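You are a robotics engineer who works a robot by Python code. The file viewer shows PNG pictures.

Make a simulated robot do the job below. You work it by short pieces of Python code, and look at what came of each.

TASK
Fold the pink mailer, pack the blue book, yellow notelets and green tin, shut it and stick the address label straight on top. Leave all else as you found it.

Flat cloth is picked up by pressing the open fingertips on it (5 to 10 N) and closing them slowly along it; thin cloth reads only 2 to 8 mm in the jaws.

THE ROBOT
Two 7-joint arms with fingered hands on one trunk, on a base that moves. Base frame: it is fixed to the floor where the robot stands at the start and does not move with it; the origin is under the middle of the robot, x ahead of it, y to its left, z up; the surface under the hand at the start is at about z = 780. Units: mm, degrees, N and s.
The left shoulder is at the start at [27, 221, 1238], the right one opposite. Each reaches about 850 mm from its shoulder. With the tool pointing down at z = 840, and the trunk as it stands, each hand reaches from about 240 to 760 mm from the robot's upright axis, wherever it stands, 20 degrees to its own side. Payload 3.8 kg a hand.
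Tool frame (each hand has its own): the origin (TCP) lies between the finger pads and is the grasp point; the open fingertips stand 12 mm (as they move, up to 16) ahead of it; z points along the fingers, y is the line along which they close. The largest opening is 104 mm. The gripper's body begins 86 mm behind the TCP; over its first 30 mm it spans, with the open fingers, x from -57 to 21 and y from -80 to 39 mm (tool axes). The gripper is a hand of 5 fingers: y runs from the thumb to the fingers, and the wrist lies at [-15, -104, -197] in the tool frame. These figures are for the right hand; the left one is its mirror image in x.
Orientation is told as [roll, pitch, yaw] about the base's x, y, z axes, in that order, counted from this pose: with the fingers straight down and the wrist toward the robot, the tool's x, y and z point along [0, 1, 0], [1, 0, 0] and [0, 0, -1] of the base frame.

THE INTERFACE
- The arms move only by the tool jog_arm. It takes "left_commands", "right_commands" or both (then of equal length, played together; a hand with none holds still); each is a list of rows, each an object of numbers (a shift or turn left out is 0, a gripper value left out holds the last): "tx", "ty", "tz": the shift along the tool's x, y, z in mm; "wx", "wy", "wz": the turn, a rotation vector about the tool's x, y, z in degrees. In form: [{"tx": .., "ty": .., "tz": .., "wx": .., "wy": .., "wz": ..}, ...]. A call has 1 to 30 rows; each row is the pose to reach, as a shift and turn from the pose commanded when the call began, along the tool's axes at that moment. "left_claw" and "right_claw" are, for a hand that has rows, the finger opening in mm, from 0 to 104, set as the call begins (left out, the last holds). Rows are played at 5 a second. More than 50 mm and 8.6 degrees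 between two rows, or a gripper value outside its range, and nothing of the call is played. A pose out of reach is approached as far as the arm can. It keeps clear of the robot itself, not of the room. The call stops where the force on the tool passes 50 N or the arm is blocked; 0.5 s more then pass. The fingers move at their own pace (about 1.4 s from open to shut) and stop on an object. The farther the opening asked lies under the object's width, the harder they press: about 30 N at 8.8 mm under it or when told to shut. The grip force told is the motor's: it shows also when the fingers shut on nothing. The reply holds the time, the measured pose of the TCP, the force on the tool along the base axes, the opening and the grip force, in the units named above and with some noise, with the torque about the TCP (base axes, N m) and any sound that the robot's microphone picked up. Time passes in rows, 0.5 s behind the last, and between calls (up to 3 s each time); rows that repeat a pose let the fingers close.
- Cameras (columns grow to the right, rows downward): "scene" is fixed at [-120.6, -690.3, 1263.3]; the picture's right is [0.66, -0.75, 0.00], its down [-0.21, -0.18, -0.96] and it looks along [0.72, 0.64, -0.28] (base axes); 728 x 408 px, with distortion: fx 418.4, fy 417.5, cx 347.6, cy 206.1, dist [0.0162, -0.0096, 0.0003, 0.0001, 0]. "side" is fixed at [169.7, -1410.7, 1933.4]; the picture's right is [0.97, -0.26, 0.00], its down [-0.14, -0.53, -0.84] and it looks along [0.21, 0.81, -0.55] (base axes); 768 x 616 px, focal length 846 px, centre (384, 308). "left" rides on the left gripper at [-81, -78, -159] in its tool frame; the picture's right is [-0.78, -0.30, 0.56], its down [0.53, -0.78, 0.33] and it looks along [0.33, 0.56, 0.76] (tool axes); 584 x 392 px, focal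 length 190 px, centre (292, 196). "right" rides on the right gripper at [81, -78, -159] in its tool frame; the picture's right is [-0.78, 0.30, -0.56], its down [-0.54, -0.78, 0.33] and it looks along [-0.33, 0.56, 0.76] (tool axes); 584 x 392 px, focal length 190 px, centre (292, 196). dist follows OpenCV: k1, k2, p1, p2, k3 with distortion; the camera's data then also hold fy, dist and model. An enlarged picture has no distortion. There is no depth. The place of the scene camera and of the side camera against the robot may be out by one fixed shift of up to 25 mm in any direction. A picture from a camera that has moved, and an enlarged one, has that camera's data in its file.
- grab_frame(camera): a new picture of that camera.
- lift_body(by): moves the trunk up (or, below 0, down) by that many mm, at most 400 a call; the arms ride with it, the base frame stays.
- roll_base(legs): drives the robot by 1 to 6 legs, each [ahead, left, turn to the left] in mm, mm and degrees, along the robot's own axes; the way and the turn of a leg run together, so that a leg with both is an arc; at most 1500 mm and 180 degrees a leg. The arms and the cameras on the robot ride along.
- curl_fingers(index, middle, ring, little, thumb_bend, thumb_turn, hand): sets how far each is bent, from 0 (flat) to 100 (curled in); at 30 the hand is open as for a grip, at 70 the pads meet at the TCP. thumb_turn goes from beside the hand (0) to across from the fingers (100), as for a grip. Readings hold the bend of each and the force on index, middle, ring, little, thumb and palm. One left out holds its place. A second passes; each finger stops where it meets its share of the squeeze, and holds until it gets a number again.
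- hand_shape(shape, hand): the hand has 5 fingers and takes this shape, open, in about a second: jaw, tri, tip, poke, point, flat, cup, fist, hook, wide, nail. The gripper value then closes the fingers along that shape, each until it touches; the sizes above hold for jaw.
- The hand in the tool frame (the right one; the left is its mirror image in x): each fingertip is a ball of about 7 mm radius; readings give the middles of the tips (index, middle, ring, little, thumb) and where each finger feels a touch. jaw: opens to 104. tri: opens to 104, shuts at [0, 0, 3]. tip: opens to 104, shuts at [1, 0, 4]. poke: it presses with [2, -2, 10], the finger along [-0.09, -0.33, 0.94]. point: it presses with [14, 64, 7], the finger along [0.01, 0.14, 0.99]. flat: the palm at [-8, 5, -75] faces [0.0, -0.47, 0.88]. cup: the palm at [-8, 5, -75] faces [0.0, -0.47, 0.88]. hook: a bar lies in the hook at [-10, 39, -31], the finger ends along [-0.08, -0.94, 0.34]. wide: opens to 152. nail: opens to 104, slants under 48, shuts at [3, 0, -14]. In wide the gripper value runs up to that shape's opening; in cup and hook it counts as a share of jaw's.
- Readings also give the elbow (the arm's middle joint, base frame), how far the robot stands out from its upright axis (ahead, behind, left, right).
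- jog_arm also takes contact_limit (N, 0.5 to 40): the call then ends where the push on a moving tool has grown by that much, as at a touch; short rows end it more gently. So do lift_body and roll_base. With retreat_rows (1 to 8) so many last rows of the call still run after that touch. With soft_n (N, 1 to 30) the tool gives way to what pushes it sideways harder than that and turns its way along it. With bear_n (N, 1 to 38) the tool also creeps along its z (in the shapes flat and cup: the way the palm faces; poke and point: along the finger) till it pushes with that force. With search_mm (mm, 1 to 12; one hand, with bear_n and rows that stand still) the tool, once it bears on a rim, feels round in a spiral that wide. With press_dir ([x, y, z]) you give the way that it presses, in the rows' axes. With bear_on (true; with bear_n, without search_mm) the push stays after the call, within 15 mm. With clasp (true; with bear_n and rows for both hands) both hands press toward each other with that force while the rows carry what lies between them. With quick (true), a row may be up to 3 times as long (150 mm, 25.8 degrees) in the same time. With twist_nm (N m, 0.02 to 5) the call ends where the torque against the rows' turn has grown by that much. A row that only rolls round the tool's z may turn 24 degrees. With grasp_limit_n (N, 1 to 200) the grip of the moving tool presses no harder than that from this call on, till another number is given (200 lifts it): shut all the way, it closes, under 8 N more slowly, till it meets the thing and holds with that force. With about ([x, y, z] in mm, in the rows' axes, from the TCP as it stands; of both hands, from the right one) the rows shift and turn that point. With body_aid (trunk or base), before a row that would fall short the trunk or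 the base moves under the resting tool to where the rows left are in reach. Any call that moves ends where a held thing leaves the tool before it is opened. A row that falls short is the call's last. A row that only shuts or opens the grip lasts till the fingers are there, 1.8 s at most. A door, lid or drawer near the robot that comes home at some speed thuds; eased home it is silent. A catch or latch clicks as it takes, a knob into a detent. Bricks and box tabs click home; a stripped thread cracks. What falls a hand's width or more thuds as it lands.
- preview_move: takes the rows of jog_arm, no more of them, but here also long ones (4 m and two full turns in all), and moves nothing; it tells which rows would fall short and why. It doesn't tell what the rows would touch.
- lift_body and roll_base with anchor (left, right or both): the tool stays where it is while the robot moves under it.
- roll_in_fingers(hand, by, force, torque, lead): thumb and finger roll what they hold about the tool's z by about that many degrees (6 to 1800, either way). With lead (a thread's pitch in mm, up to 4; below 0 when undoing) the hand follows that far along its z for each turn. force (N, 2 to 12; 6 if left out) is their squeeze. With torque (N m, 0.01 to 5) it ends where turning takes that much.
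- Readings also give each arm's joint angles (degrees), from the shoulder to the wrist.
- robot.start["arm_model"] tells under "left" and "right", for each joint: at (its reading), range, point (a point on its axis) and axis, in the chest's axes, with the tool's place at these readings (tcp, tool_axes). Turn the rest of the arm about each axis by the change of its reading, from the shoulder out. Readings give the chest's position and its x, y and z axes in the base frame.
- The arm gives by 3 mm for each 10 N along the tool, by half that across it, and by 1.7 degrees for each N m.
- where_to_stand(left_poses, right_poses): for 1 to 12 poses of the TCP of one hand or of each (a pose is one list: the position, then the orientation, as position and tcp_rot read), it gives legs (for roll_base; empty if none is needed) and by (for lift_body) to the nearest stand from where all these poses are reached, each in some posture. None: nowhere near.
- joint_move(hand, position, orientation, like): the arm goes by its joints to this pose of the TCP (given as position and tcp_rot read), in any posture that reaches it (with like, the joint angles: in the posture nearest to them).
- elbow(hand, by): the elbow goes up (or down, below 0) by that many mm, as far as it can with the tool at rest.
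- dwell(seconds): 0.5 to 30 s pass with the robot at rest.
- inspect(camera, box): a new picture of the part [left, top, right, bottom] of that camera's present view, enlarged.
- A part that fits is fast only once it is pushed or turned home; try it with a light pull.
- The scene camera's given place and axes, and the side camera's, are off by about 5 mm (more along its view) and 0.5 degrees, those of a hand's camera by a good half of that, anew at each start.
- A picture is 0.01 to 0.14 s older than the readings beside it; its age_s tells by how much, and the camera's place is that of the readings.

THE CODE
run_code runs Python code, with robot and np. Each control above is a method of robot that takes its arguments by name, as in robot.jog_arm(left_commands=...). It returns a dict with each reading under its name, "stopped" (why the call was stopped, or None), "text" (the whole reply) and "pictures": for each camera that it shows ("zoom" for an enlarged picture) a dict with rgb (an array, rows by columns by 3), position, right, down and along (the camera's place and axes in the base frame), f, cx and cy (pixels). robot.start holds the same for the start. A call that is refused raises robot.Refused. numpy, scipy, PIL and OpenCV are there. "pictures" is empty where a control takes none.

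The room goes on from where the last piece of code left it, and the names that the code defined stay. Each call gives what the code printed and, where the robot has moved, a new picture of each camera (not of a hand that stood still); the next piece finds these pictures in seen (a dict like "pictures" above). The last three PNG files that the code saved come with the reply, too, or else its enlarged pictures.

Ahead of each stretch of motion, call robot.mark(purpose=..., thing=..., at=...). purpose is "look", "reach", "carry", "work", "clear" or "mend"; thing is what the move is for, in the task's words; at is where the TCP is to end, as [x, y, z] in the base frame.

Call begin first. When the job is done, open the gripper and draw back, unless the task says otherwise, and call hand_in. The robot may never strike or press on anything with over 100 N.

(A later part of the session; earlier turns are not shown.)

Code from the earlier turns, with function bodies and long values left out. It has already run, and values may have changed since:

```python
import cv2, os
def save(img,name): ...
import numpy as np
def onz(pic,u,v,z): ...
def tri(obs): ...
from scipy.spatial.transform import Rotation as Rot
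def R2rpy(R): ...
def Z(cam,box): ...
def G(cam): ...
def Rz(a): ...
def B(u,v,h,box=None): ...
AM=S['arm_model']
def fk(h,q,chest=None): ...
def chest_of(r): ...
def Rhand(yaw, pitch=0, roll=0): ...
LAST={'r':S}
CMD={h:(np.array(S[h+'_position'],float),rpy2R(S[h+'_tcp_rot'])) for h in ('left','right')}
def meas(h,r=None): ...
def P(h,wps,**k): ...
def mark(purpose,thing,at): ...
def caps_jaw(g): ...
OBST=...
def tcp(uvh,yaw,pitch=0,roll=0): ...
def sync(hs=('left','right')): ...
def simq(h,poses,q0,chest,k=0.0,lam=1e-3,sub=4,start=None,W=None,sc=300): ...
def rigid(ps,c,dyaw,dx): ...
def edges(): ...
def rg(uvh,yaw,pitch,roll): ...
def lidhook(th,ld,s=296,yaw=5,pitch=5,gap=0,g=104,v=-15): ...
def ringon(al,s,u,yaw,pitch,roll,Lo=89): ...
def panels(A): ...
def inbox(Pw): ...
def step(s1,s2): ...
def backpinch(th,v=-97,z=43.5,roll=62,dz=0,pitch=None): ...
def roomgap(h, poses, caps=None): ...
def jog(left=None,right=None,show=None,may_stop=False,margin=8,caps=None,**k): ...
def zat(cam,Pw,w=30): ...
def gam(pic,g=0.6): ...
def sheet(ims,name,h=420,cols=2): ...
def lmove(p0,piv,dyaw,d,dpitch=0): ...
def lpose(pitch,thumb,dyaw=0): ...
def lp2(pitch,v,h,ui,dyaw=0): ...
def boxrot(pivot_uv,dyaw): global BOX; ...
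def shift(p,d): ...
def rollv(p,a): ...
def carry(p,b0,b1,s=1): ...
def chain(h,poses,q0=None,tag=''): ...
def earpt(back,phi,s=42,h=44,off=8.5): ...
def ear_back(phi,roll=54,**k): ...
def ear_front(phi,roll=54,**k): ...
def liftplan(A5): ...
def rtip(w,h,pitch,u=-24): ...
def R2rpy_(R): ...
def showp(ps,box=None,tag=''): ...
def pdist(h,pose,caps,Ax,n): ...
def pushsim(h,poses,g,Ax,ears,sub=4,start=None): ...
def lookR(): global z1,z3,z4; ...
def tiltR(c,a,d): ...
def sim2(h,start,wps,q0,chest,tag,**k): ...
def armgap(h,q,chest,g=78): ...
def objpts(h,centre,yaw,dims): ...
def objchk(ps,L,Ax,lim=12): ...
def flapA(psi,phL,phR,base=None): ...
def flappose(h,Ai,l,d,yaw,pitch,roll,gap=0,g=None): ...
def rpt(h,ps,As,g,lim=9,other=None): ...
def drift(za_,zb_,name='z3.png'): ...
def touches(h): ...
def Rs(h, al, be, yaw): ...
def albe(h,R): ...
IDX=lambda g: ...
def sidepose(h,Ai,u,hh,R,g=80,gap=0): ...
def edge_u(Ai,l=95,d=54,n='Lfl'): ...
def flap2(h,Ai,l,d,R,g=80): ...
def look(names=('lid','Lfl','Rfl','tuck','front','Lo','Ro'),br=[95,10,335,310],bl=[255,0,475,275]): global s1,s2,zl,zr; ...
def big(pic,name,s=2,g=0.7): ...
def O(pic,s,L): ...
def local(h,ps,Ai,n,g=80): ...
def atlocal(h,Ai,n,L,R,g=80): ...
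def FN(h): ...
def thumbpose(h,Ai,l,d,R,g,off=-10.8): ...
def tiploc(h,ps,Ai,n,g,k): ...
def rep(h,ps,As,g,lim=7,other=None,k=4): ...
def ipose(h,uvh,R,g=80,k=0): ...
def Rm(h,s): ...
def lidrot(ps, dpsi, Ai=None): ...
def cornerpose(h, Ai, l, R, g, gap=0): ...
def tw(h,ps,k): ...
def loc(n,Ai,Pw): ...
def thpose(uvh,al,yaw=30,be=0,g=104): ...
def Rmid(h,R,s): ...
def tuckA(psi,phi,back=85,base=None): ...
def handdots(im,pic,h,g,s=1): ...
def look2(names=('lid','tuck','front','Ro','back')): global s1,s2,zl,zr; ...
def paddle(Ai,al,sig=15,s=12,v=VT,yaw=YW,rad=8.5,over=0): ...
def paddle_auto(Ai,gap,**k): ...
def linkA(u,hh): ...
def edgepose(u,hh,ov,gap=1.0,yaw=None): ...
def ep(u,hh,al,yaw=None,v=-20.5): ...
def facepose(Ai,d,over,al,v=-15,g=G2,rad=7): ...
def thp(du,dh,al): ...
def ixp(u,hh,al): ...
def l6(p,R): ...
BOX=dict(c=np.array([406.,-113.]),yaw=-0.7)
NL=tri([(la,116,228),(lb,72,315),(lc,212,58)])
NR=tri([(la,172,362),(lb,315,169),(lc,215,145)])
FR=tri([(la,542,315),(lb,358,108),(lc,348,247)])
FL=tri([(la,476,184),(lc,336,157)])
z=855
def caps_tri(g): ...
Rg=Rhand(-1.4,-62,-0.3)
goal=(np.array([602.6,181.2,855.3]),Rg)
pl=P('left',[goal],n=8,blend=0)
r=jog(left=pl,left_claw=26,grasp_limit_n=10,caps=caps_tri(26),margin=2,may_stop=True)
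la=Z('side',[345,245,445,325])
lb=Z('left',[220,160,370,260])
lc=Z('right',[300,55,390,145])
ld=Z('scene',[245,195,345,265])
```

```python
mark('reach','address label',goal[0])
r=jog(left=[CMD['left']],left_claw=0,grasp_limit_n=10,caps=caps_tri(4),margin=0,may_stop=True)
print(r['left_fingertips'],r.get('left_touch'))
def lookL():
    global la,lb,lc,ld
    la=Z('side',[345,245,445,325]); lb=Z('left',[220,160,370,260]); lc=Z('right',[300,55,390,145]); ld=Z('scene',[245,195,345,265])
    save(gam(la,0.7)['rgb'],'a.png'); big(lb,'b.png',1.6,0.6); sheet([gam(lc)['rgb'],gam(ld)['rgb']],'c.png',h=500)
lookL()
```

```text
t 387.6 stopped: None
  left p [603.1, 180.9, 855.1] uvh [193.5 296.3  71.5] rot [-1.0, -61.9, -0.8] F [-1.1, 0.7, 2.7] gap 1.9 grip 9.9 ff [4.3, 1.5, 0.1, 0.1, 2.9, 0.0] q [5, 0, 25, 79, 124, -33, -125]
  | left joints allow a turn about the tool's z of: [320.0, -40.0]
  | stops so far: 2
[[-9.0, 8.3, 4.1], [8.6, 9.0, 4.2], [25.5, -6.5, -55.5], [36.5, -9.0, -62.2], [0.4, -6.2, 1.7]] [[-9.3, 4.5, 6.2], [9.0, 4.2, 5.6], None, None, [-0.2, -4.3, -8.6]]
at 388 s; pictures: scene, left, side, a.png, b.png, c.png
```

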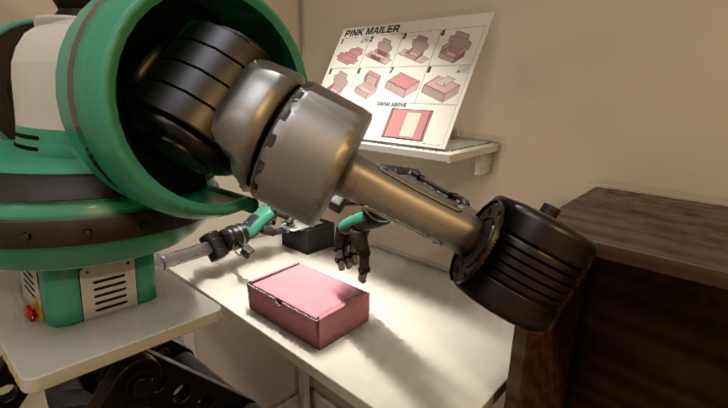

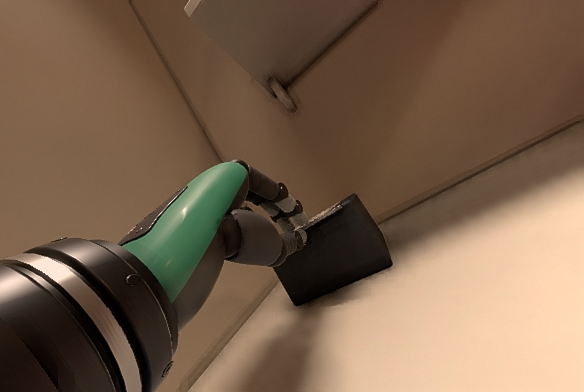

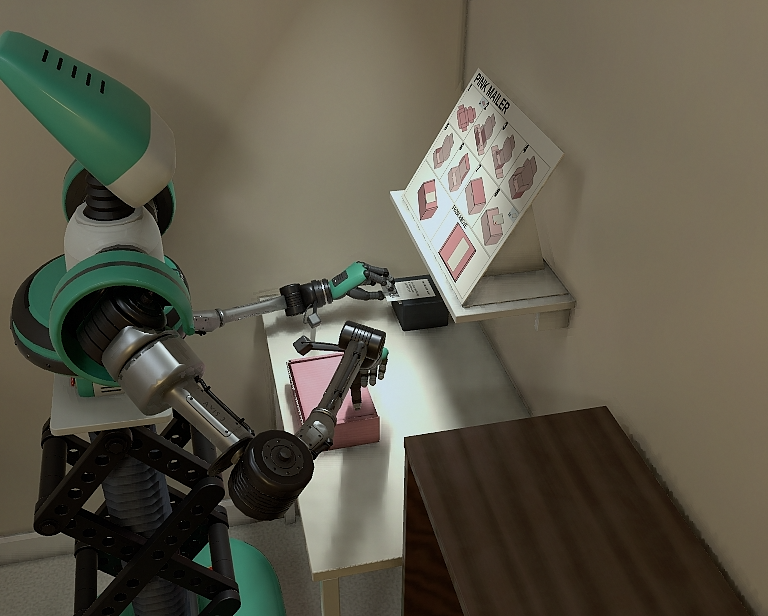

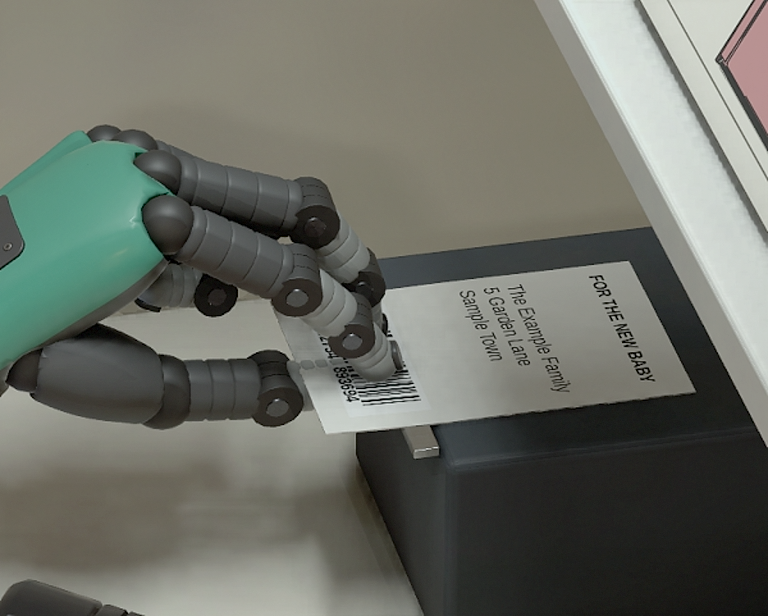

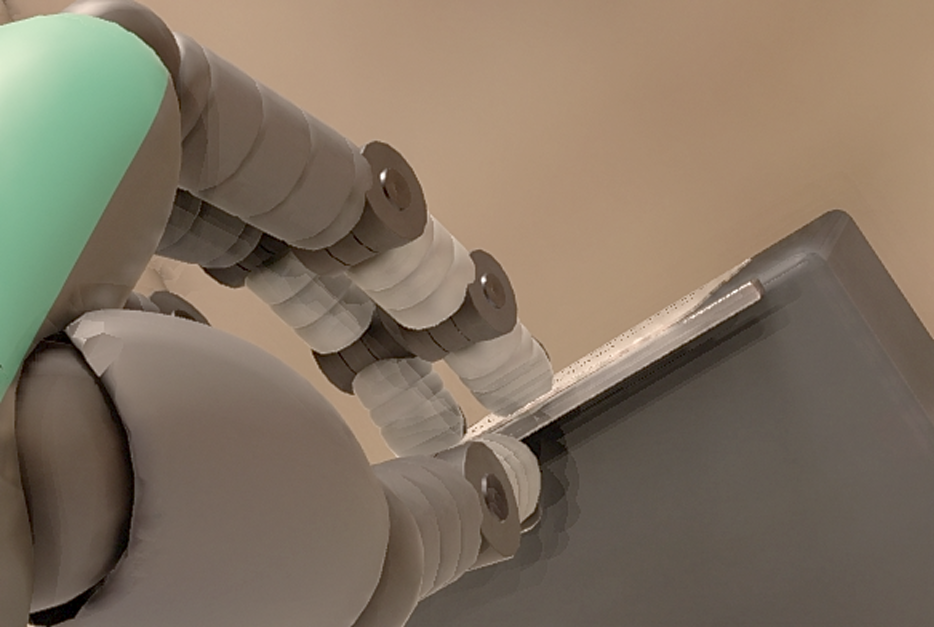

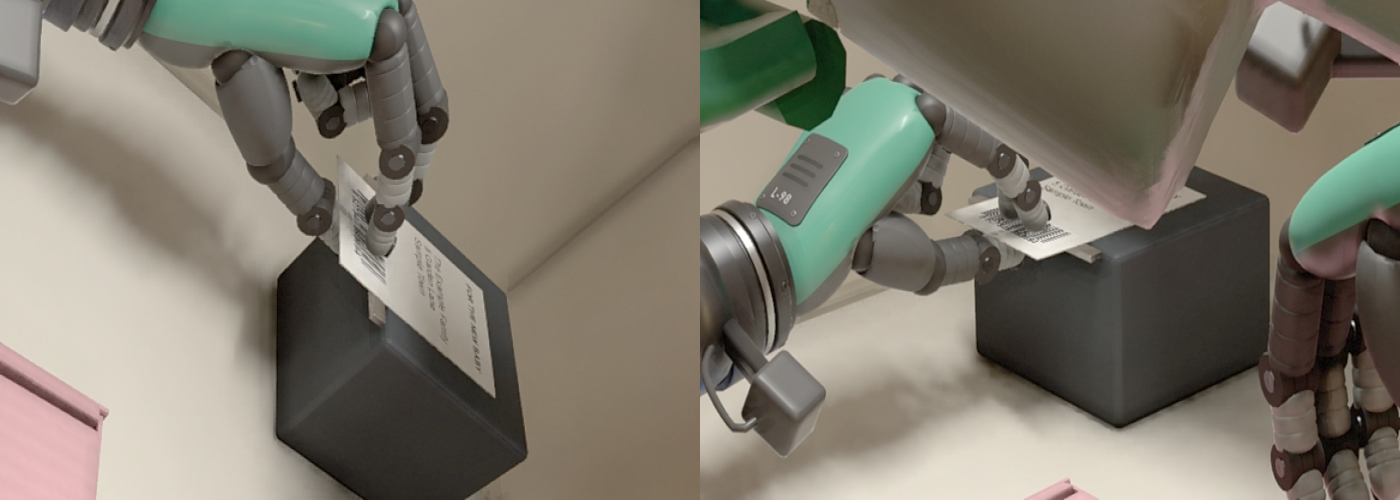

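```python
g0=CMD['left']
tgt=(g0[0]+[4.5,0,16],g0[1])
mark('work','address label',tgt[0])
r=jog(left=P('left',[tgt],n=5,blend=0),caps=caps_tri(4),margin=0,may_stop=True)
print(r['left_fingertips'],r.get('left_touch'))
lookL()
```

```text
t 389.0 stopped: None
  left p [608.1, 179.6, 871.4] uvh [198.5 295.   87.8] rot [-0.3, -62.0, -1.4] F [-0.6, -1.5, 0.1] gap 1.4 grip 10.2 ff [4.5, 2.6, 0.1, 0.1, 7.3, 0.0] q [4, 0, 24, 81, 122, -30, -122]
  | left joints allow a turn about the tool's z of: [320.0, -40.0]
  | stops so far: 2
[[-9.4, 6.0, 4.3], [9.1, 7.0, 3.1], [24.9, -6.2, -65.3], [36.4, -5.9, -71.9], [-0.1, -5.0, 1.9]] [[-9.3, 0.4, 3.3], [9.6, 1.1, 2.1], None, None, [0.3, 0.8, 3.1]]
at 389 s; pictures: scene, left, side, a.png, b.png, c.png
```

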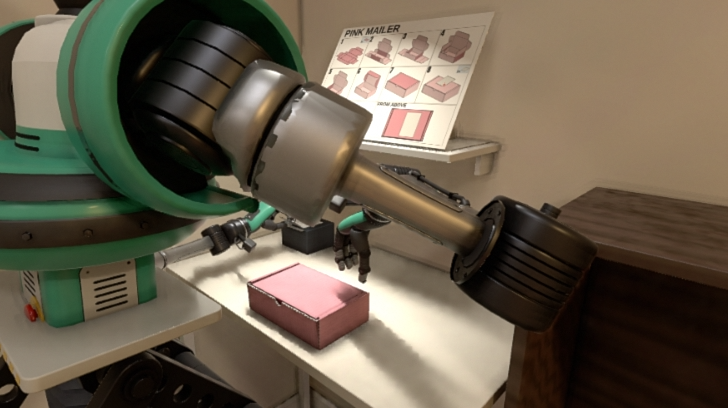

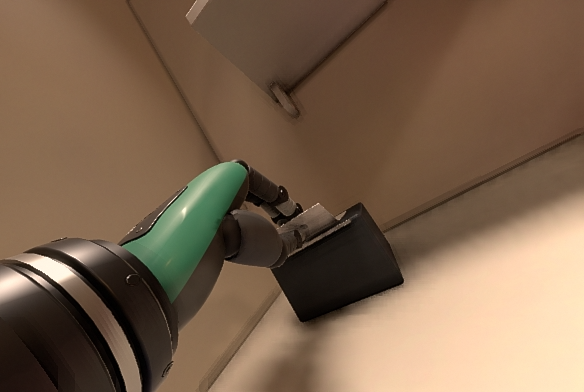

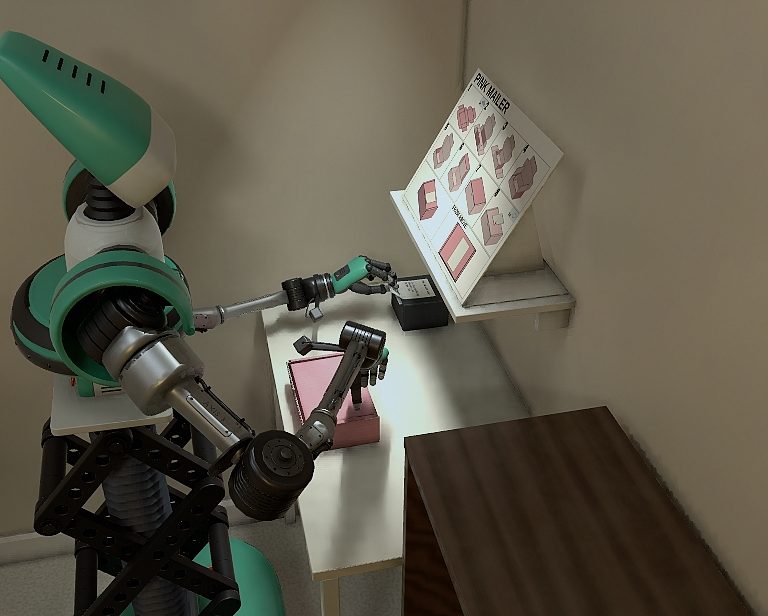

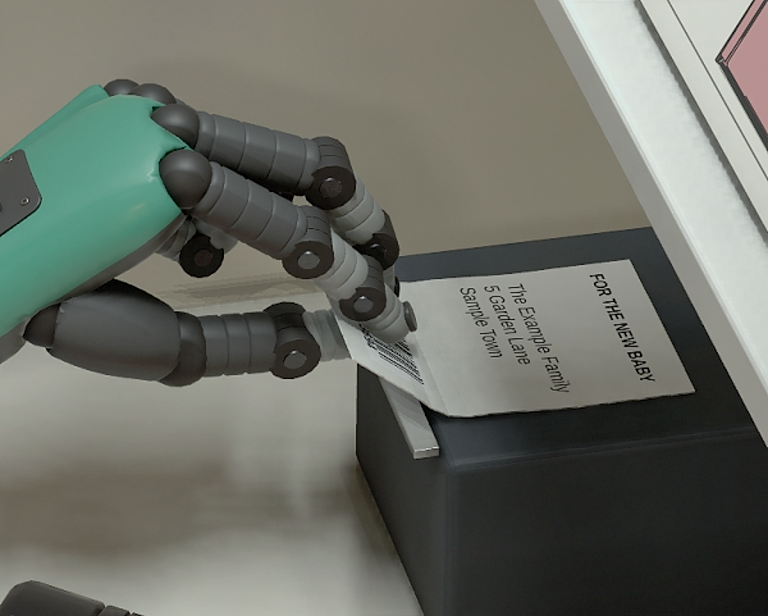

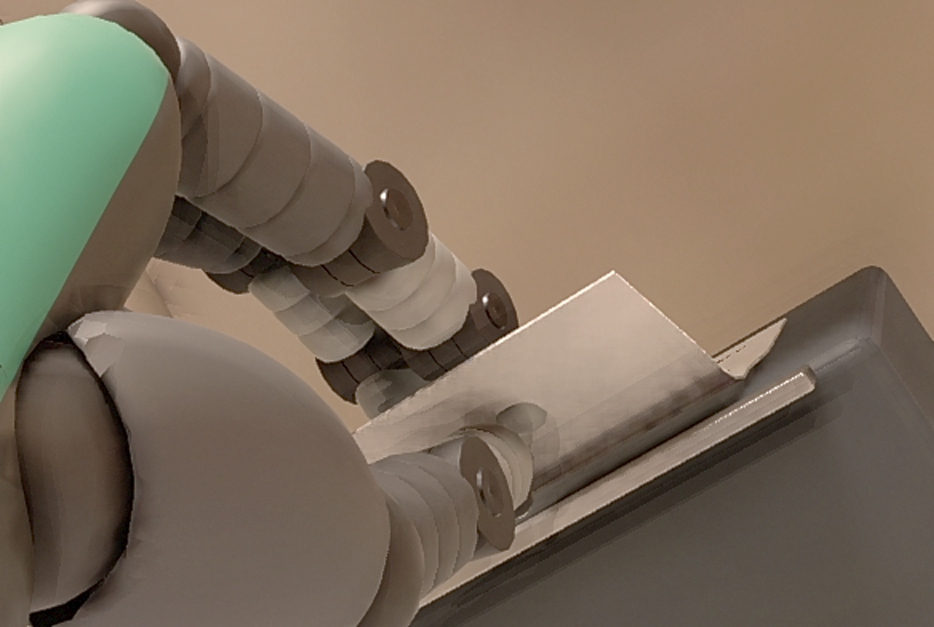

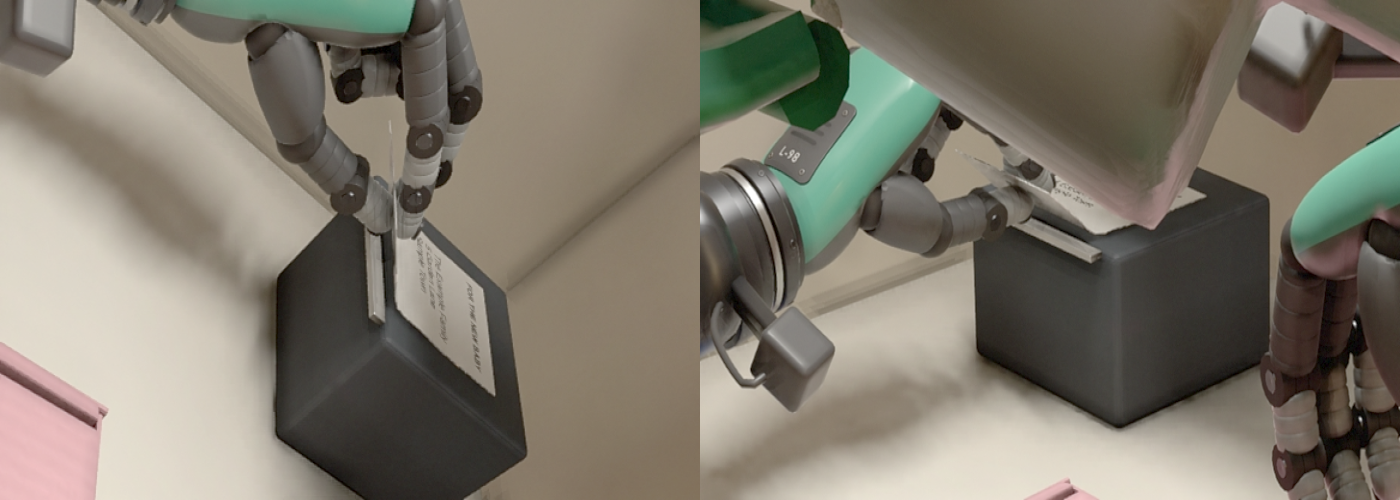

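```python
w=[(g0[0]+[15,0,50],g0[1]),(g0[0]+[15,0,80],g0[1])]
pl=P('left',w,n=10,blend=15)
print(roomgap('left',pl,caps_tri(4)))
mark('work','address label',w[-1][0])
r=jog(left=pl,caps=caps_tri(4),margin=0,may_stop=True)
print(r['left_fingertips'],r.get('left_touch'))
def lookL():
    global la,lb,lc,ld
    la=Z('side',[345,225,465,321]); lb=Z('left',[200,140,410,280]); lc=Z('right',[295,35,405,145]); ld=Z('scene',[245,175,345,265])
    save(gam(la,0.7)['rgb'],'a.png'); big(lb,'b.png',1.6,0.6); big(lc,'c.png',1.6,0.6)
lookL()
```

```text
{'cab': (607.3, 'cam', 3), 'shelf': (102.8, 'palm', 9), 'wallL': (91.9, 'wmotor', 0), 'wallB': (151.7, 'middletip', 9), 'disp': (6.0, 'thumbtip', 0), 'table': (45.8, 'wmotor', 0)}
t 391.3 stopped: None
  left p [617.9, 181.4, 934.7] uvh [208.3 297.  151.1] rot [-0.1, -61.9, -1.5] F [-0.3, -0.5, 0.3] gap 0.8 grip 10.6 ff [4.5, 3.0, 0.0, 0.0, 7.4, 0.0] q [2, 9, 16, 92, 119, -18, -108]
  | left joints allow a turn about the tool's z of: [300.0, -70.0]
  | stops so far: 2
[[-8.3, 5.2, 4.1], [9.1, 7.0, 3.1], [24.9, -4.8, -65.5], [36.9, -5.6, -71.3], [-0.1, -5.0, 1.9]] [[-7.9, -0.5, 2.7], [8.7, 2.3, 1.8], None, None, [0.0, -0.3, 3.0]]
at 391 s; pictures: scene, left, side, a.png, b.png, c.png
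```

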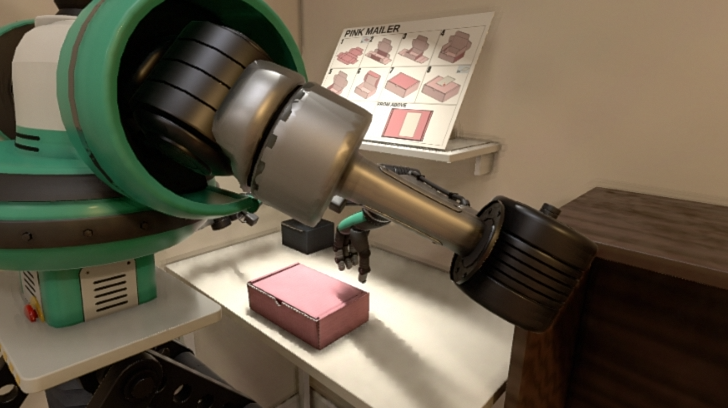

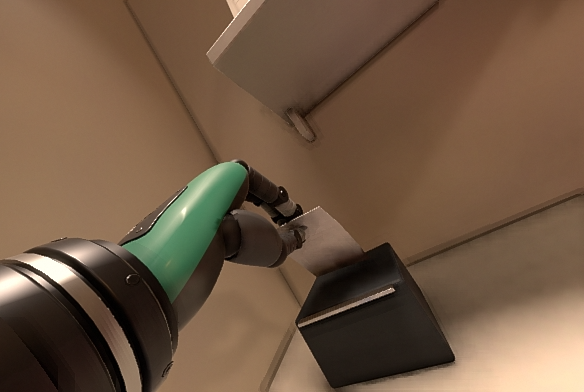

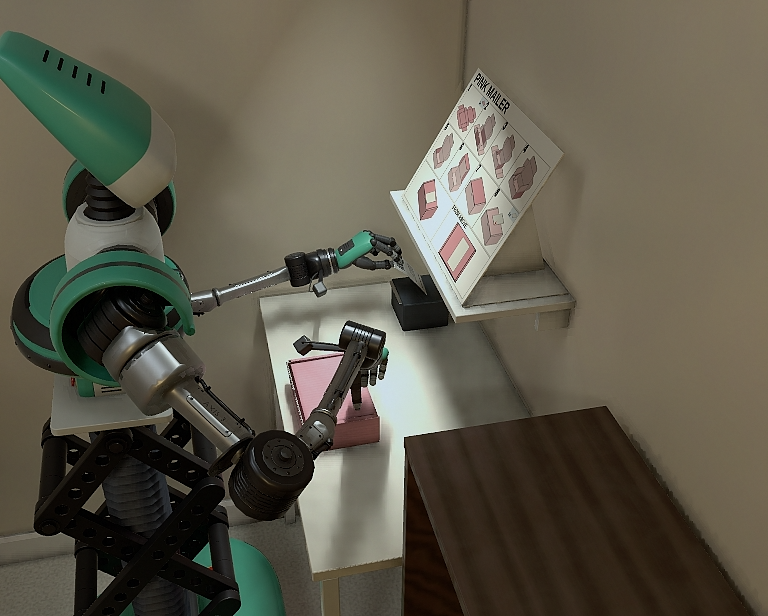

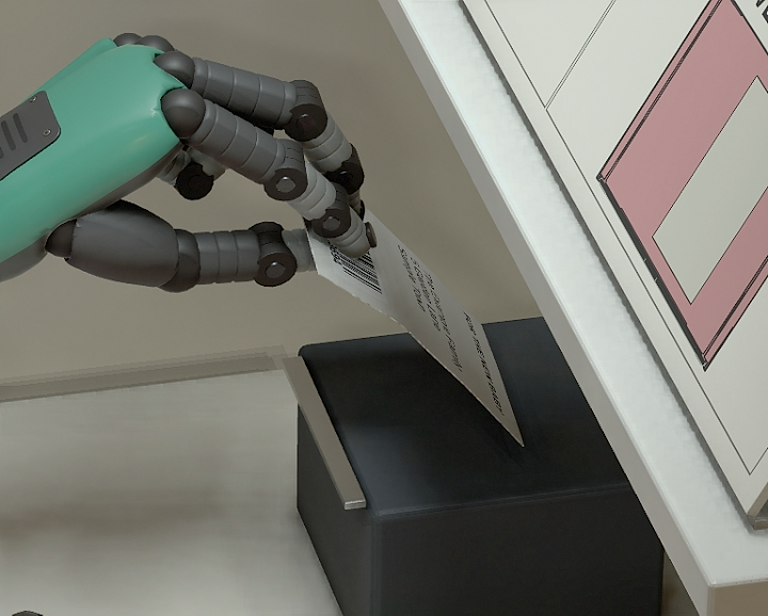

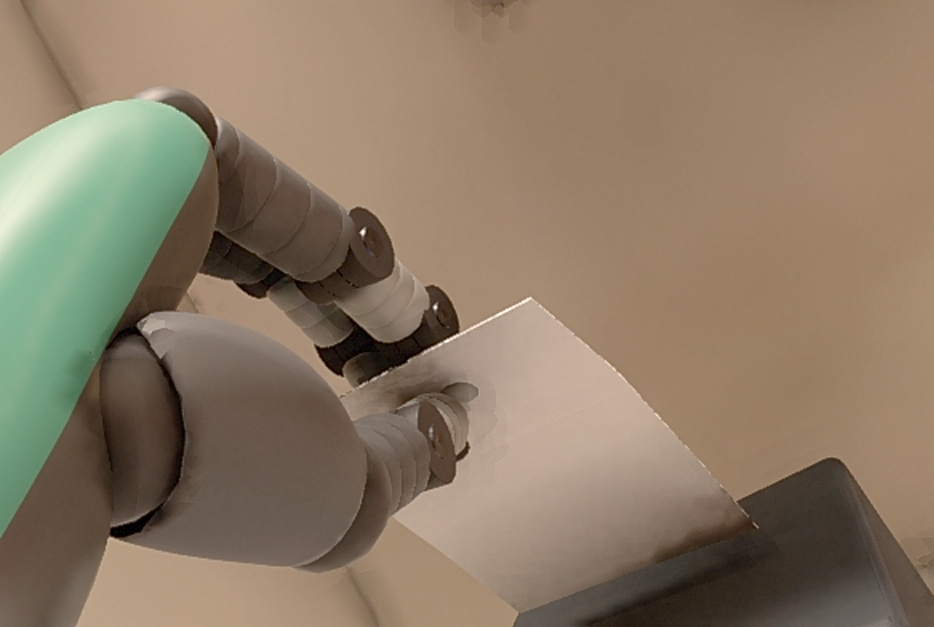

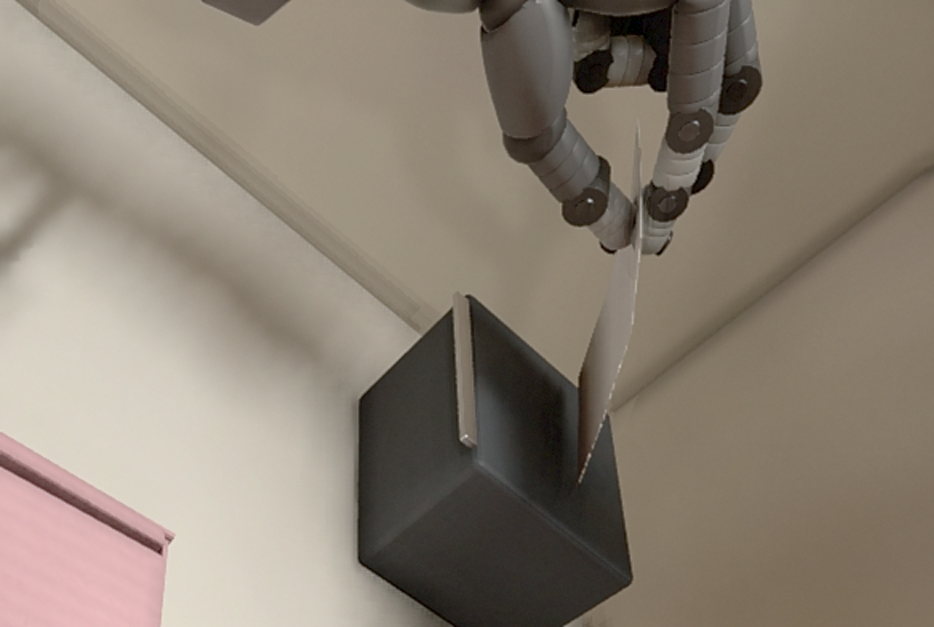

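```python
def sc_(pic,x,y,s=1.6): return (pic,(x+0.5)/s-0.5,(y+0.5)/s-0.5)
p,R=meas('left')
for n,o in dict(NR=[(la,318,276),sc_(lb,531,297)],FR=[(la,524,447),sc_(lb,757,529),sc_(lc,579,486)],FL=[sc_(lb,517,613),sc_(lc,579,378)],K=[(la,397,320),sc_(lb,620,375)]).items():
    x,e=tri(o); print(n,x.round(1),e,'rel',(x-p).round(1),'tool',(R.T@(x-p)).round(1))
zb1=Z('right',[140,70,320,270]); big(zb1,'a.png',2.2,0.8)
s1=Z('scene',[235,245,385,360]); save(cv2.resize(s1['rgb'],None,fx=1.6,fy=1.6,interpolation=cv2.INTER_CUBIC),'b.png')
save(cv2.resize(gam(Z('side',[380,240,440,300]),0.6)['rgb'],None,fx=1.3,fy=1.3),'c.png')
```

```text
NR [602.7 143.2 942.3] [0.1, 0.1] rel [-15.2 -38.2   7.6] tool [-38.6   0.  -16. ]
FR [679.9 142.6 860.5] [1.0, 0.6, 1.5] rel [ 62.  -38.8 -74.2] tool [-37.  -35.7  90.6]
FL [688.1 218.6 865.1] [0.2, 0.2] rel [ 70.2  37.2 -69.6] tool [ 39.2 -28.9  93.8]
K [631.7 142.9 918.8] [1.0, 1.0] rel [ 13.8 -38.5 -15.9] tool [-38.1  -7.   20.7]
at 391 s; pictures: a.png, b.png, c.png
```

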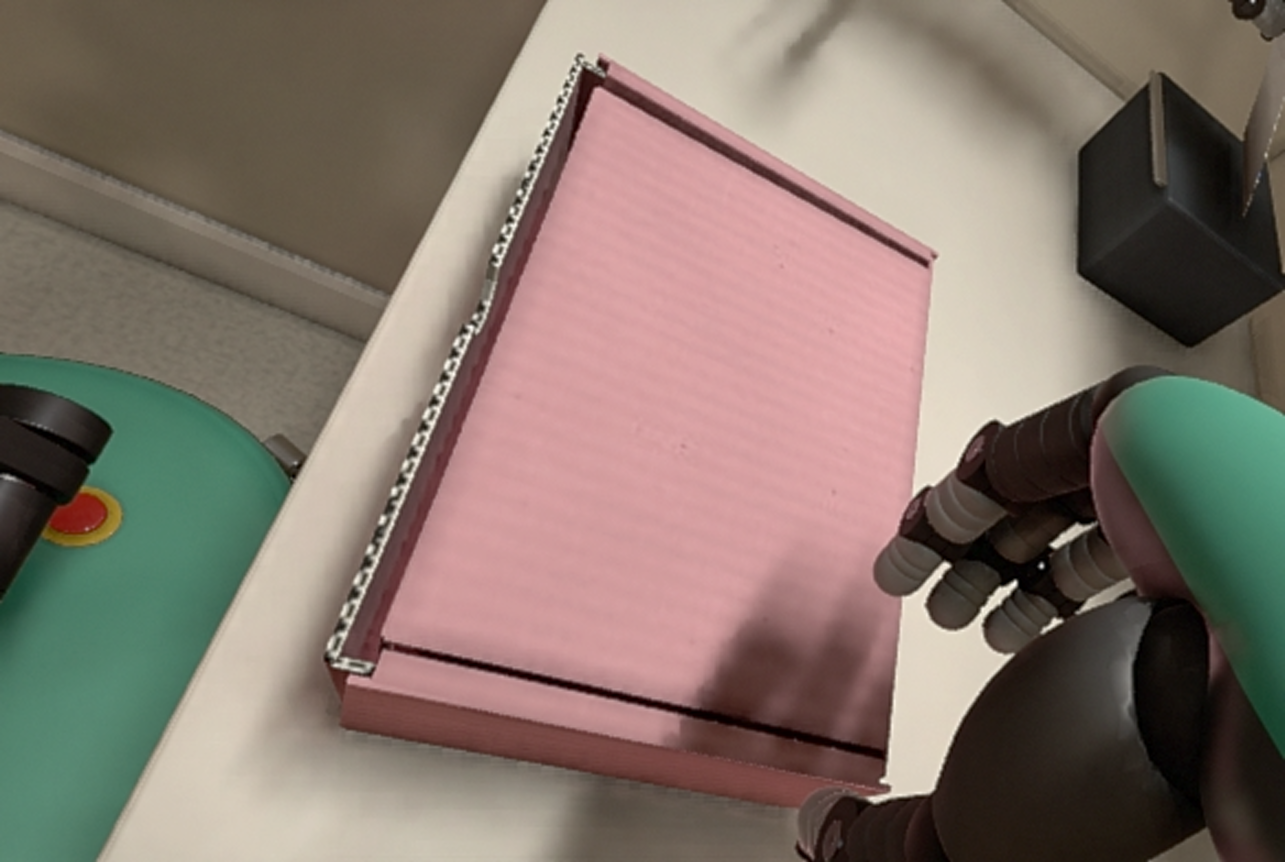

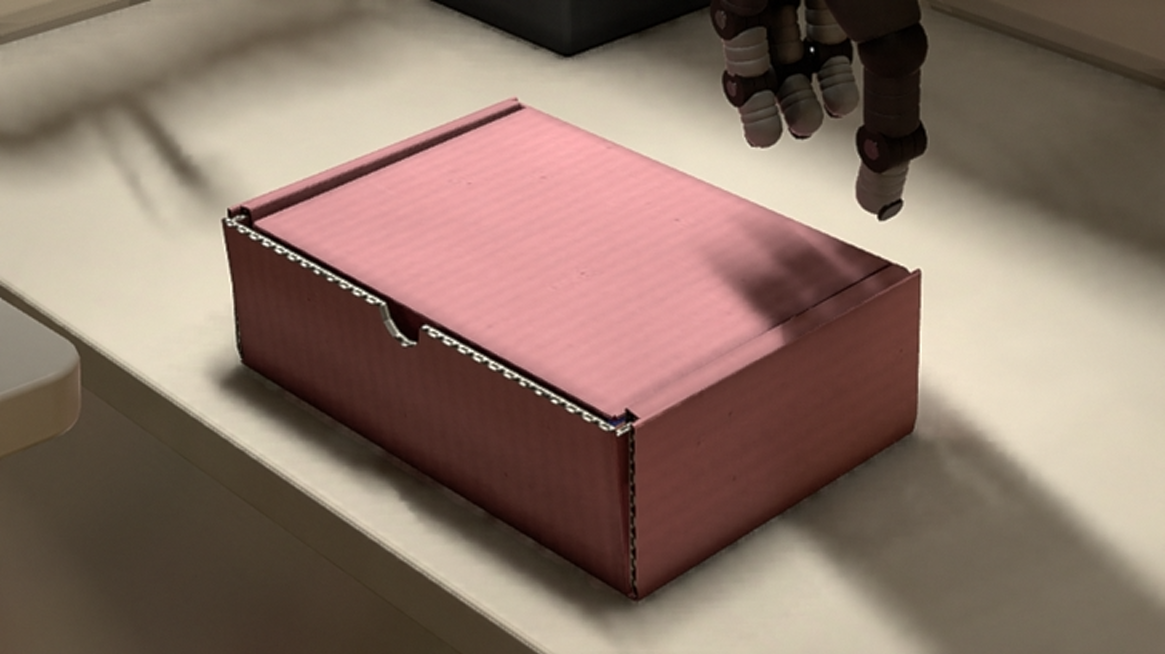

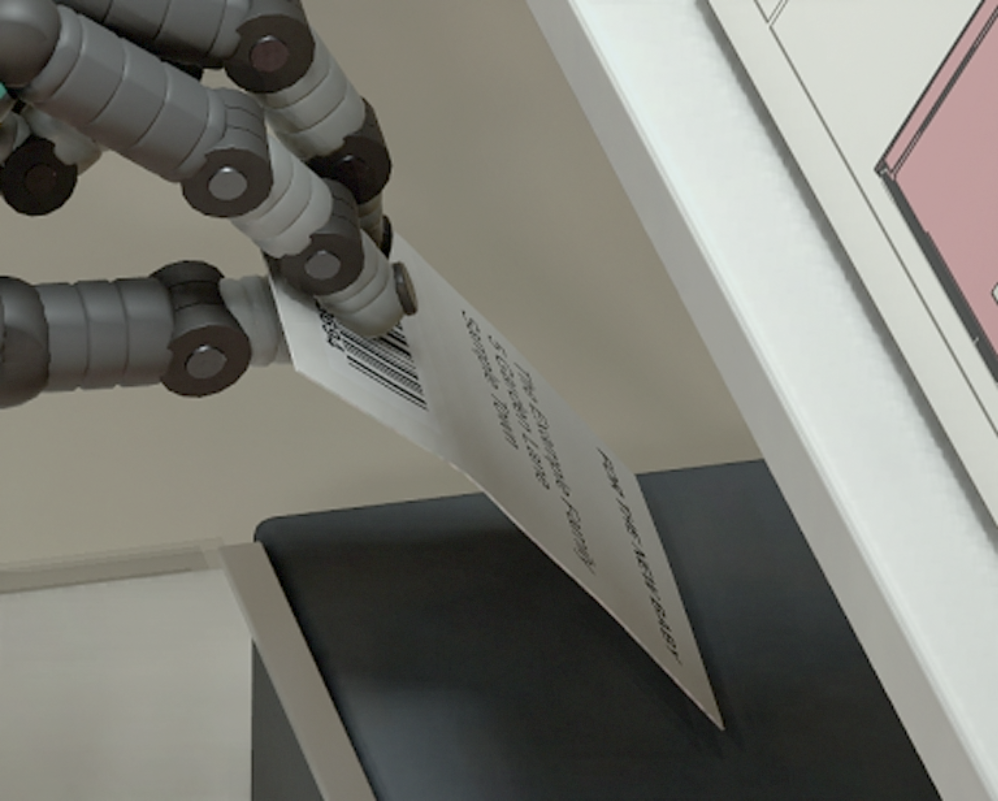

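```python
p,R=meas('left')
w=np.array([8.2,76,4.6]); w/=np.linalg.norm(w); yb=Rz(BOX['yaw'])@[0,1,0]
ax=np.cross(w,yb); Rfix=Rot.from_rotvec(ax*0.85).as_matrix()
RL=Rfix@CMD['left'][1]; print(np.round(R2rpy(RL),1))
L6=lambda p,R:[float(x) for x in np.r_[p,R2rpy(R)]]
Lp=[(B(-10,0,145),RL),(B(-34,0,82),RL),(B(-70,0,90),RL),(B(-90,40,130),RL)]
Rp=[CMD['right'],tcp((35,0,72),80),tcp((0,0,72),80),tcp((-40,0,72),80)]
print(robot.where_to_stand(left_poses=[L6(*x) for x in Lp],right_poses=[L6(*x) for x in Rp])['text'])
print(robot.where_to_stand(left_poses=[L6(*x) for x in Lp])['text'])
ch=chest_of(LAST['r']); qL=LAST['r']['left_joint angles']; qR=LAST['r']['right_joint angles']
for dx,dy in ((-100,0),(-110,-60),(-130,-60),(-150,0),(-150,-60),(-110,-110)):
    d=np.array([dx,dy,0.]); c2=(ch[0]+d,ch[1]); print('---',dx,dy)
    st=(CMD['left'][0]+d,CMD['left'][1])
    ps,q=sim2('left',st,Lp[:3],qL,c2,'L',v=30,w=6)
    o=simq('left',ps,qL,c2,start=st); pts=fk('left',o[-1][0],c2)[2]; print('  wrist rel base',(pts[5]-[31.8+dx,-160.8+dy,0]).round(),'elbow rel',(pts[3]-[31.8+dx,-160.8+dy,0]).round())
    st=(CMD['right'][0]+d,CMD['right'][1])
    sim2('right',st,Rp,qR,c2,'R',v=30,w=6)
```

```text
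[ -6.5 -61.7   8.8]
legs: [[-75.0, 75.0, 0.0]]
by: 0.0
legs: [[-75.0, 0.0, 0.0]]
by: 0.0
--- -100 0
L 16 elbow [-193.  -62.  941.] [ -28.  103. 1013.] end [-193.  -62. 1013.] q [ -37.  -23.   -8.  105.  149.  -32. -172.] margin [ 29.   0. 132.  33.  15.  83.   0.] err 30.6 step 15.0
  wrist rel base [164.  84. 857.] elbow rel [-125.   99. 1013.]
R 11 elbow [ 137. -579. 1070.] [ 200. -461. 1101.] end [ 180. -492. 1070.] q [ 54.  27. -72.  93.  69. -55. -23.] margin [111.  44.  75.  33.  83.  55. 136.] err 0.0 step 8.0
--- -110 -60
L 14 elbow [-191. -120.  942.] [ -39.   43. 1004.] end [-191. -120. 1004.] q [ -34.  -23.   -3.  109.  153.  -28. -172.] margin [ 32.   0. 132.  31.  11.  87.   0.] err 8.4 step 14.0
  wrist rel base [189. 117. 872.] elbow rel [-112.  101. 1004.]
R 12 elbow [ 129. -636. 1070.] [ 205. -464. 1099.] end [ 189. -498. 1070.] q [ 57.  16. -74.  84.  67. -55. -21.] margin [109.  33.  73.  33.  87.  55. 137.] err 0.0 step 9.0
--- -130 -60
L 14 elbow [-194. -119.  941.] [-58.  43. 995.] end [-194. -119.  995.] q [ -30.  -23.   -2.  107.  153.  -26. -172.] margin [ 36.   0. 132.  34.  11.  89.   0.] err 10.1 step 14.0
  wrist rel base [209. 117. 872.] elbow rel [-96. 102. 995.]
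R 13 elbow [ 109. -636. 1074.] [ 190. -450. 1099.] end [ 174. -488. 1074.] q [ 58.  14. -73.  78.  70. -55. -25.] margin [107.  30.  74.  33.  85.  55. 132.] err 0.0 step 10.0
--- -150 0
L 15 elbow [-201.  -60.  941.] [-76. 102. 989.] end [-201.  -60.  989.] q [ -27.  -23.   -4.  100.  149.  -28. -172.] margin [ 39.   0. 133.  39.  15.  87.   0.] err 39.4 step 16.0
  wrist rel base [218.  93. 854.] elbow rel [-83. 101. 989.]
R 13 elbow [  86. -579. 1078.] [ 168. -424. 1105.] end [ 146. -466. 1078.] q [ 58.  22. -70.  80.  75. -56. -32.] margin [107.  36.  77.  33.  80.  53. 125.] err 0.0 step 10.0
--- -150 -60
L 13 elbow [-197. -119.  941.] [-77.  42. 986.] end [-197. -119.  986.] q [ -26.  -23.   -1.  104.  153.  -25. -172.] margin [ 40.   0. 132.  37.  11.  90.   0.] err 14.0 step 16.0
  wrist rel base [229. 118. 871.] elbow rel [-79. 102. 986.]
R 13 elbow [  89. -636. 1079.] [ 174. -428. 1104.] end [ 159. -476. 1079.] q [ 59.  12. -72.  73.  72. -55. -29.] margin [105.  25.  75.  33.  83.  54. 127.] err 0.0 step 12.0
--- -110 -110
L 12 elbow [-186. -166.  942.] [ -40.   -7. 1000.] end [-186. -166. 1000.] q [ -33.  -23.    4.  111.  144.  -28. -158.] margin [ 33.   0. 132.  30.  20.  87.  14.] err 4.3 step 13.0
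  wrist rel base [191. 162. 874.] elbow rel [-108.  105. 1000.]
R 13 elbow [ 130. -685. 1073.] [ 209. -465. 1098.] end [ 197. -502. 1073.] q [ 58.   7. -75.  76.  65. -54. -19.] margin [107.  23.  72.  33.  90.  55. 138.] err 0.0 step 10.0
at 391 s; pictures: scene, side
```

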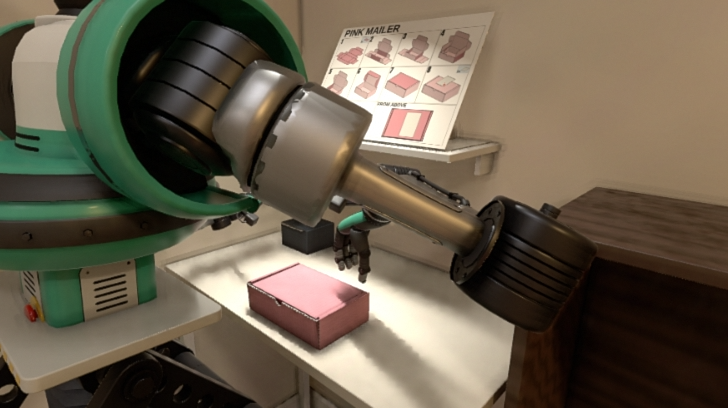

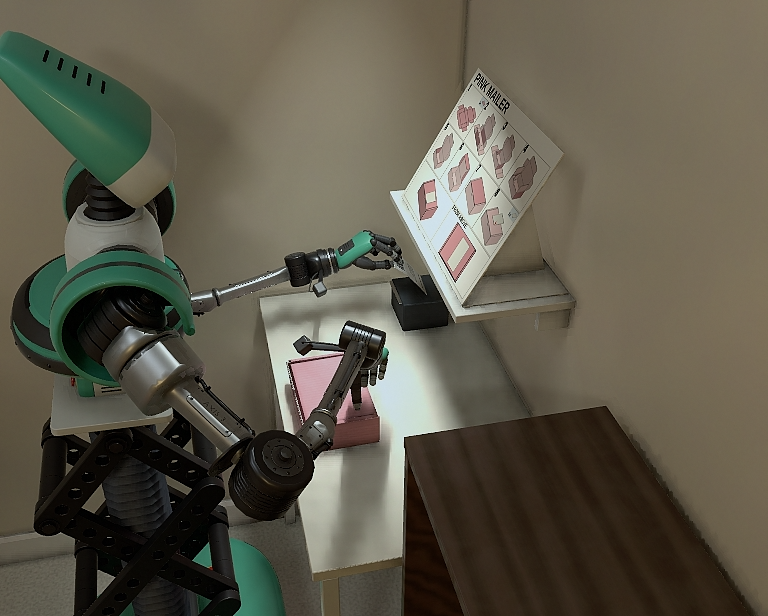

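```python
lim=np.array(AM['left']['range'])
for dx,dy in ((-110,-130),(-110,-160),(-140,-160),(-90,-190),(-120,-190)):
  for kk in (0.0,):
    d=np.array([dx,dy,0.]); c2=(ch[0]+d,ch[1]); print('---',dx,dy)
    st=(CMD['left'][0]+d,CMD['left'][1])
    ps,q=sim2('left',st,Lp[:3],qL,c2,'L',v=30,w=6)
    o=simq('left',ps,qL,c2,start=st); pts=fk('left',o[-1][0],c2)[2]; print('  wrist rel base',(pts[5]-[31.8+dx,-160.8+dy,0]).round(),'elbow rel',(pts[3]-[31.8+dx,-160.8+dy,0]).round())
    st=(CMD['right'][0]+d,CMD['right'][1])
    for yw,pt in ((80,0),(70,-12)):
        sim2('right',st,[tcp((20,-100,120),yw,pt),tcp((35,0,72),yw,pt),tcp((-40,0,72),yw,pt)],qR,c2,f'R{yw}',v=30,w=6)
sd=G('side'); zr=G('right')
print('scissor roller', [onz(zr,30,255,z).round() for z in (800,850,900)])
```

```text
--- -110 -130
L 12 elbow [-183. -185.  942.] [-40. -27. 997.] end [-183. -185.  997.] q [ -32.  -23.    7.  112.  139.  -29. -152.] margin [ 34.   0. 132.  29.  25.  86.  20.] err 3.0 step 10.0
  wrist rel base [191. 182. 874.] elbow rel [-105.  106.  997.]
R80 13 elbow [ 130. -704. 1076.] [ 210. -463. 1098.] end [ 199. -503. 1076.] q [ 59.   4. -76.  72.  65. -53. -19.] margin [106.  19.  71.  33.  88.  55. 137.] err 0.0 step 11.0
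R70 13 elbow [ 127. -707. 1043.] [ 191. -511. 1097.] end [ 173. -541. 1043.] q [ 51.  11. -73.  83.  52. -42.  -6.] margin [114.  28.  74.  32.  91.  59. 149.] err 0.0 step 9.0
--- -110 -160
L 11 elbow [-177. -212.  943.] [-41. -57. 993.] end [-177. -212.  993.] q [ -30.  -23.   13.  112.  132.  -30. -142.] margin [ 36.   0. 132.  29.  32.  85.  30.] err 1.7 step 7.0
  wrist rel base [191. 212. 874.] elbow rel [-99. 109. 993.]
R80 14 elbow [ 130. -734. 1081.] [ 212. -457. 1107.] end [ 199. -503. 1081.] q [ 60.  -2. -77.  65.  65. -53. -19.] margin [105.  11.  70.  33.  89.  55. 135.] err 0.0 step 13.0
R70 14 elbow [ 127. -736. 1046.] [ 194. -512. 1097.] end [ 177. -543. 1046.] q [ 52.   5. -74.  77.  51. -41.  -5.] margin [113.  22.  73.  32.  92.  59. 149.] err 0.0 step 9.0
--- -140 -160
L 10 elbow [-182. -211.  942.] [-70. -58. 981.] end [-182. -211.  981.] q [ -24.  -23.   14.  109.  129.  -28. -140.] margin [ 42.   0. 131.  33.  35.  87.  32.] err 2.2 step 7.0
  wrist rel base [221. 212. 874.] elbow rel [-73. 109. 981.]
R80 15 elbow [ 100. -734. 1090.] [ 187. -404. 1149.] end [ 172. -484. 1093.] q [ 62.  -6. -75.  55.  70. -52. -26.] margin [ 99.   0.  72.  11.  81.  55. 116.] err 6.5 step 26.0
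R70 15 elbow [  97. -737. 1058.] [ 170. -489. 1098.] end [ 156. -530. 1058.] q [ 55.   3. -73.  70.  58. -40. -12.] margin [110.  18.  74.  32.  90.  58. 139.] err 0.0 step 11.0
--- -90 -190
L 11 elbow [-164. -240.  943.] [-23. -86. 995.] end [-164. -240.  995.] q [ -32.  -23.   18.  114.  129.  -34. -135.] margin [ 34.   0. 128.  27.  35.  81.  37.] err 1.0 step 6.0
  wrist rel base [171. 242. 874.] elbow rel [-106.  111.  995.]
R80 15 elbow [ 149. -764. 1081.] [ 230. -470. 1108.] end [ 214. -511. 1081.] q [ 60.  -7. -78.  63.  62. -52. -15.] margin [106.   8.  69.  32.  92.  55. 138.] err 0.0 step 12.0
R70 15 elbow [ 147. -767. 1043.] [ 211. -524. 1097.] end [ 193. -551. 1043.] q [ 51.   1. -75.  76.  46. -42.  -0.] margin [113.  19.  72.  32.  92.  59. 154.] err 0.0 step 8.0
--- -120 -190
L 10 elbow [-169. -239.  943.] [-52. -87. 983.] end [-169. -239.  983.] q [ -26.  -23.   19.  111.  125.  -32. -133.] margin [ 40.   0. 127.  31.  39.  83.  39.] err 0.6 step 6.0
  wrist rel base [201. 242. 874.] elbow rel [-81. 112. 983.]
R80 15 elbow [ 120. -764. 1088.] [ 205. -434. 1138.] end [ 187. -494. 1095.] q [ 63. -10. -77.  54.  69. -51. -22.] margin [101.   0.  70.  13.  84.  55. 122.] err 51.9 step 25.0
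R70 15 elbow [ 117. -766. 1056.] [ 188. -501. 1097.] end [ 172. -539. 1056.] q [ 54.  -1. -74.  69.  53. -40.  -7.] margin [111.  14.  73.  32.  92.  58. 145.] err 0.0 step 11.0
scissor roller [array([ 251., -256.,  800.]), array([ 269., -257.,  850.]), array([ 287., -259.,  900.])]
at 391 s; pictures: none, as the robot has not moved
```

```python
mark('carry','address label',CMD['left'][0]+[-115,-170,0])
r=robot.roll_base(legs=[[-115,-170,0]],anchor='right'); LAST['r']=r
print(r['text'])
sync()
for h in ('left','right'): print(h,CMD[h][0].round(1),np.round(R2rpy(CMD[h][1]),1))
```

```text
t: 395.9
left_position: [574.8, 115.7, 934.2]
left_tcp_rot: [-0.2, -62.1, -1.4]
left_force: [-0.1, 0.4, 0.6]
left_wrist_torque: [0.0, -0.01, -0.04]
left_finger_gap: 1.1
left_gripper_force: 10.3
left_shape: tri
left_bend: [70.0, 70.0, 100.0, 100.0, 71.0, 100.0]
left_finger forces: [4.3, 3.2, 0.1, 0.1, 7.5, 0.0]
left_fingertips: [[-8.3, 5.2, 4.1], [8.1, 6.7, 3.1], [24.9, -4.8, -65.5], [36.9, -5.6, -71.3], [-0.1, -5.0, 1.9]]
left_touch: [[-7.8, -0.8, 3.2], [9.7, 2.7, 2.2], -, -, [0.3, -0.1, 2.9]]
left_joint angles: [1.9, 8.8, 15.6, 92.3, 118.7, -18.1, -107.9]
left_elbow: [39.6, 43.0, 946.0]
right_position: [436.6, -211.8, 904.6]
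right_tcp_rot: [0.0, 0.2, 74.4]
right_force: [0.4, 0.9, 1.1]
right_wrist_torque: [0.01, 0.03, 0.0]
right_finger_gap: 48.0
right_gripper_force: 0.1
right_shape: jaw
right_bend: [51.0, 52.0, 51.0, 52.0, 53.0, 100.0]
right_finger forces: [0.0, 0.0, 0.1, 0.0, 0.0, 0.0]
right_fingertips: [[5.8, 31.5, 3.5], [-11.3, 30.7, 3.2], [-26.4, 32.1, 0.0], [-43.1, 34.6, -12.1], [0.1, -32.0, 3.0]]
right_joint angles: [56.2, 33.3, -67.4, 100.0, 70.1, -59.5, -17.0]
right_elbow: [230.3, -587.7, 1087.3]
trunk travel left (down, up): [-308.0, 148.0]
robot x, y, heading: [-11.6, -231.1, 0.6]
stands out: [605.0, 368.0, 411.0, 432.0]
chest position: [-21.7, -228.7, 1237.2]
chest axes: [[0.9982, 0.0087, -0.0595], [-0.0087, 1.0, 0.0], [0.0595, 0.0006, 0.9982]]
stops so far: 3
stopped in leg 1: the robot was blocked (the scanner: something stands in the base's way); the commanded pose is now the measured one
left [574.5 115.6 936.3] [ -0.3 -62.1  -1.4]
right [ 435.5 -212.4  903.2] [-0.   0.1 74.3]
at 396 s; pictures: scene, left, side
```

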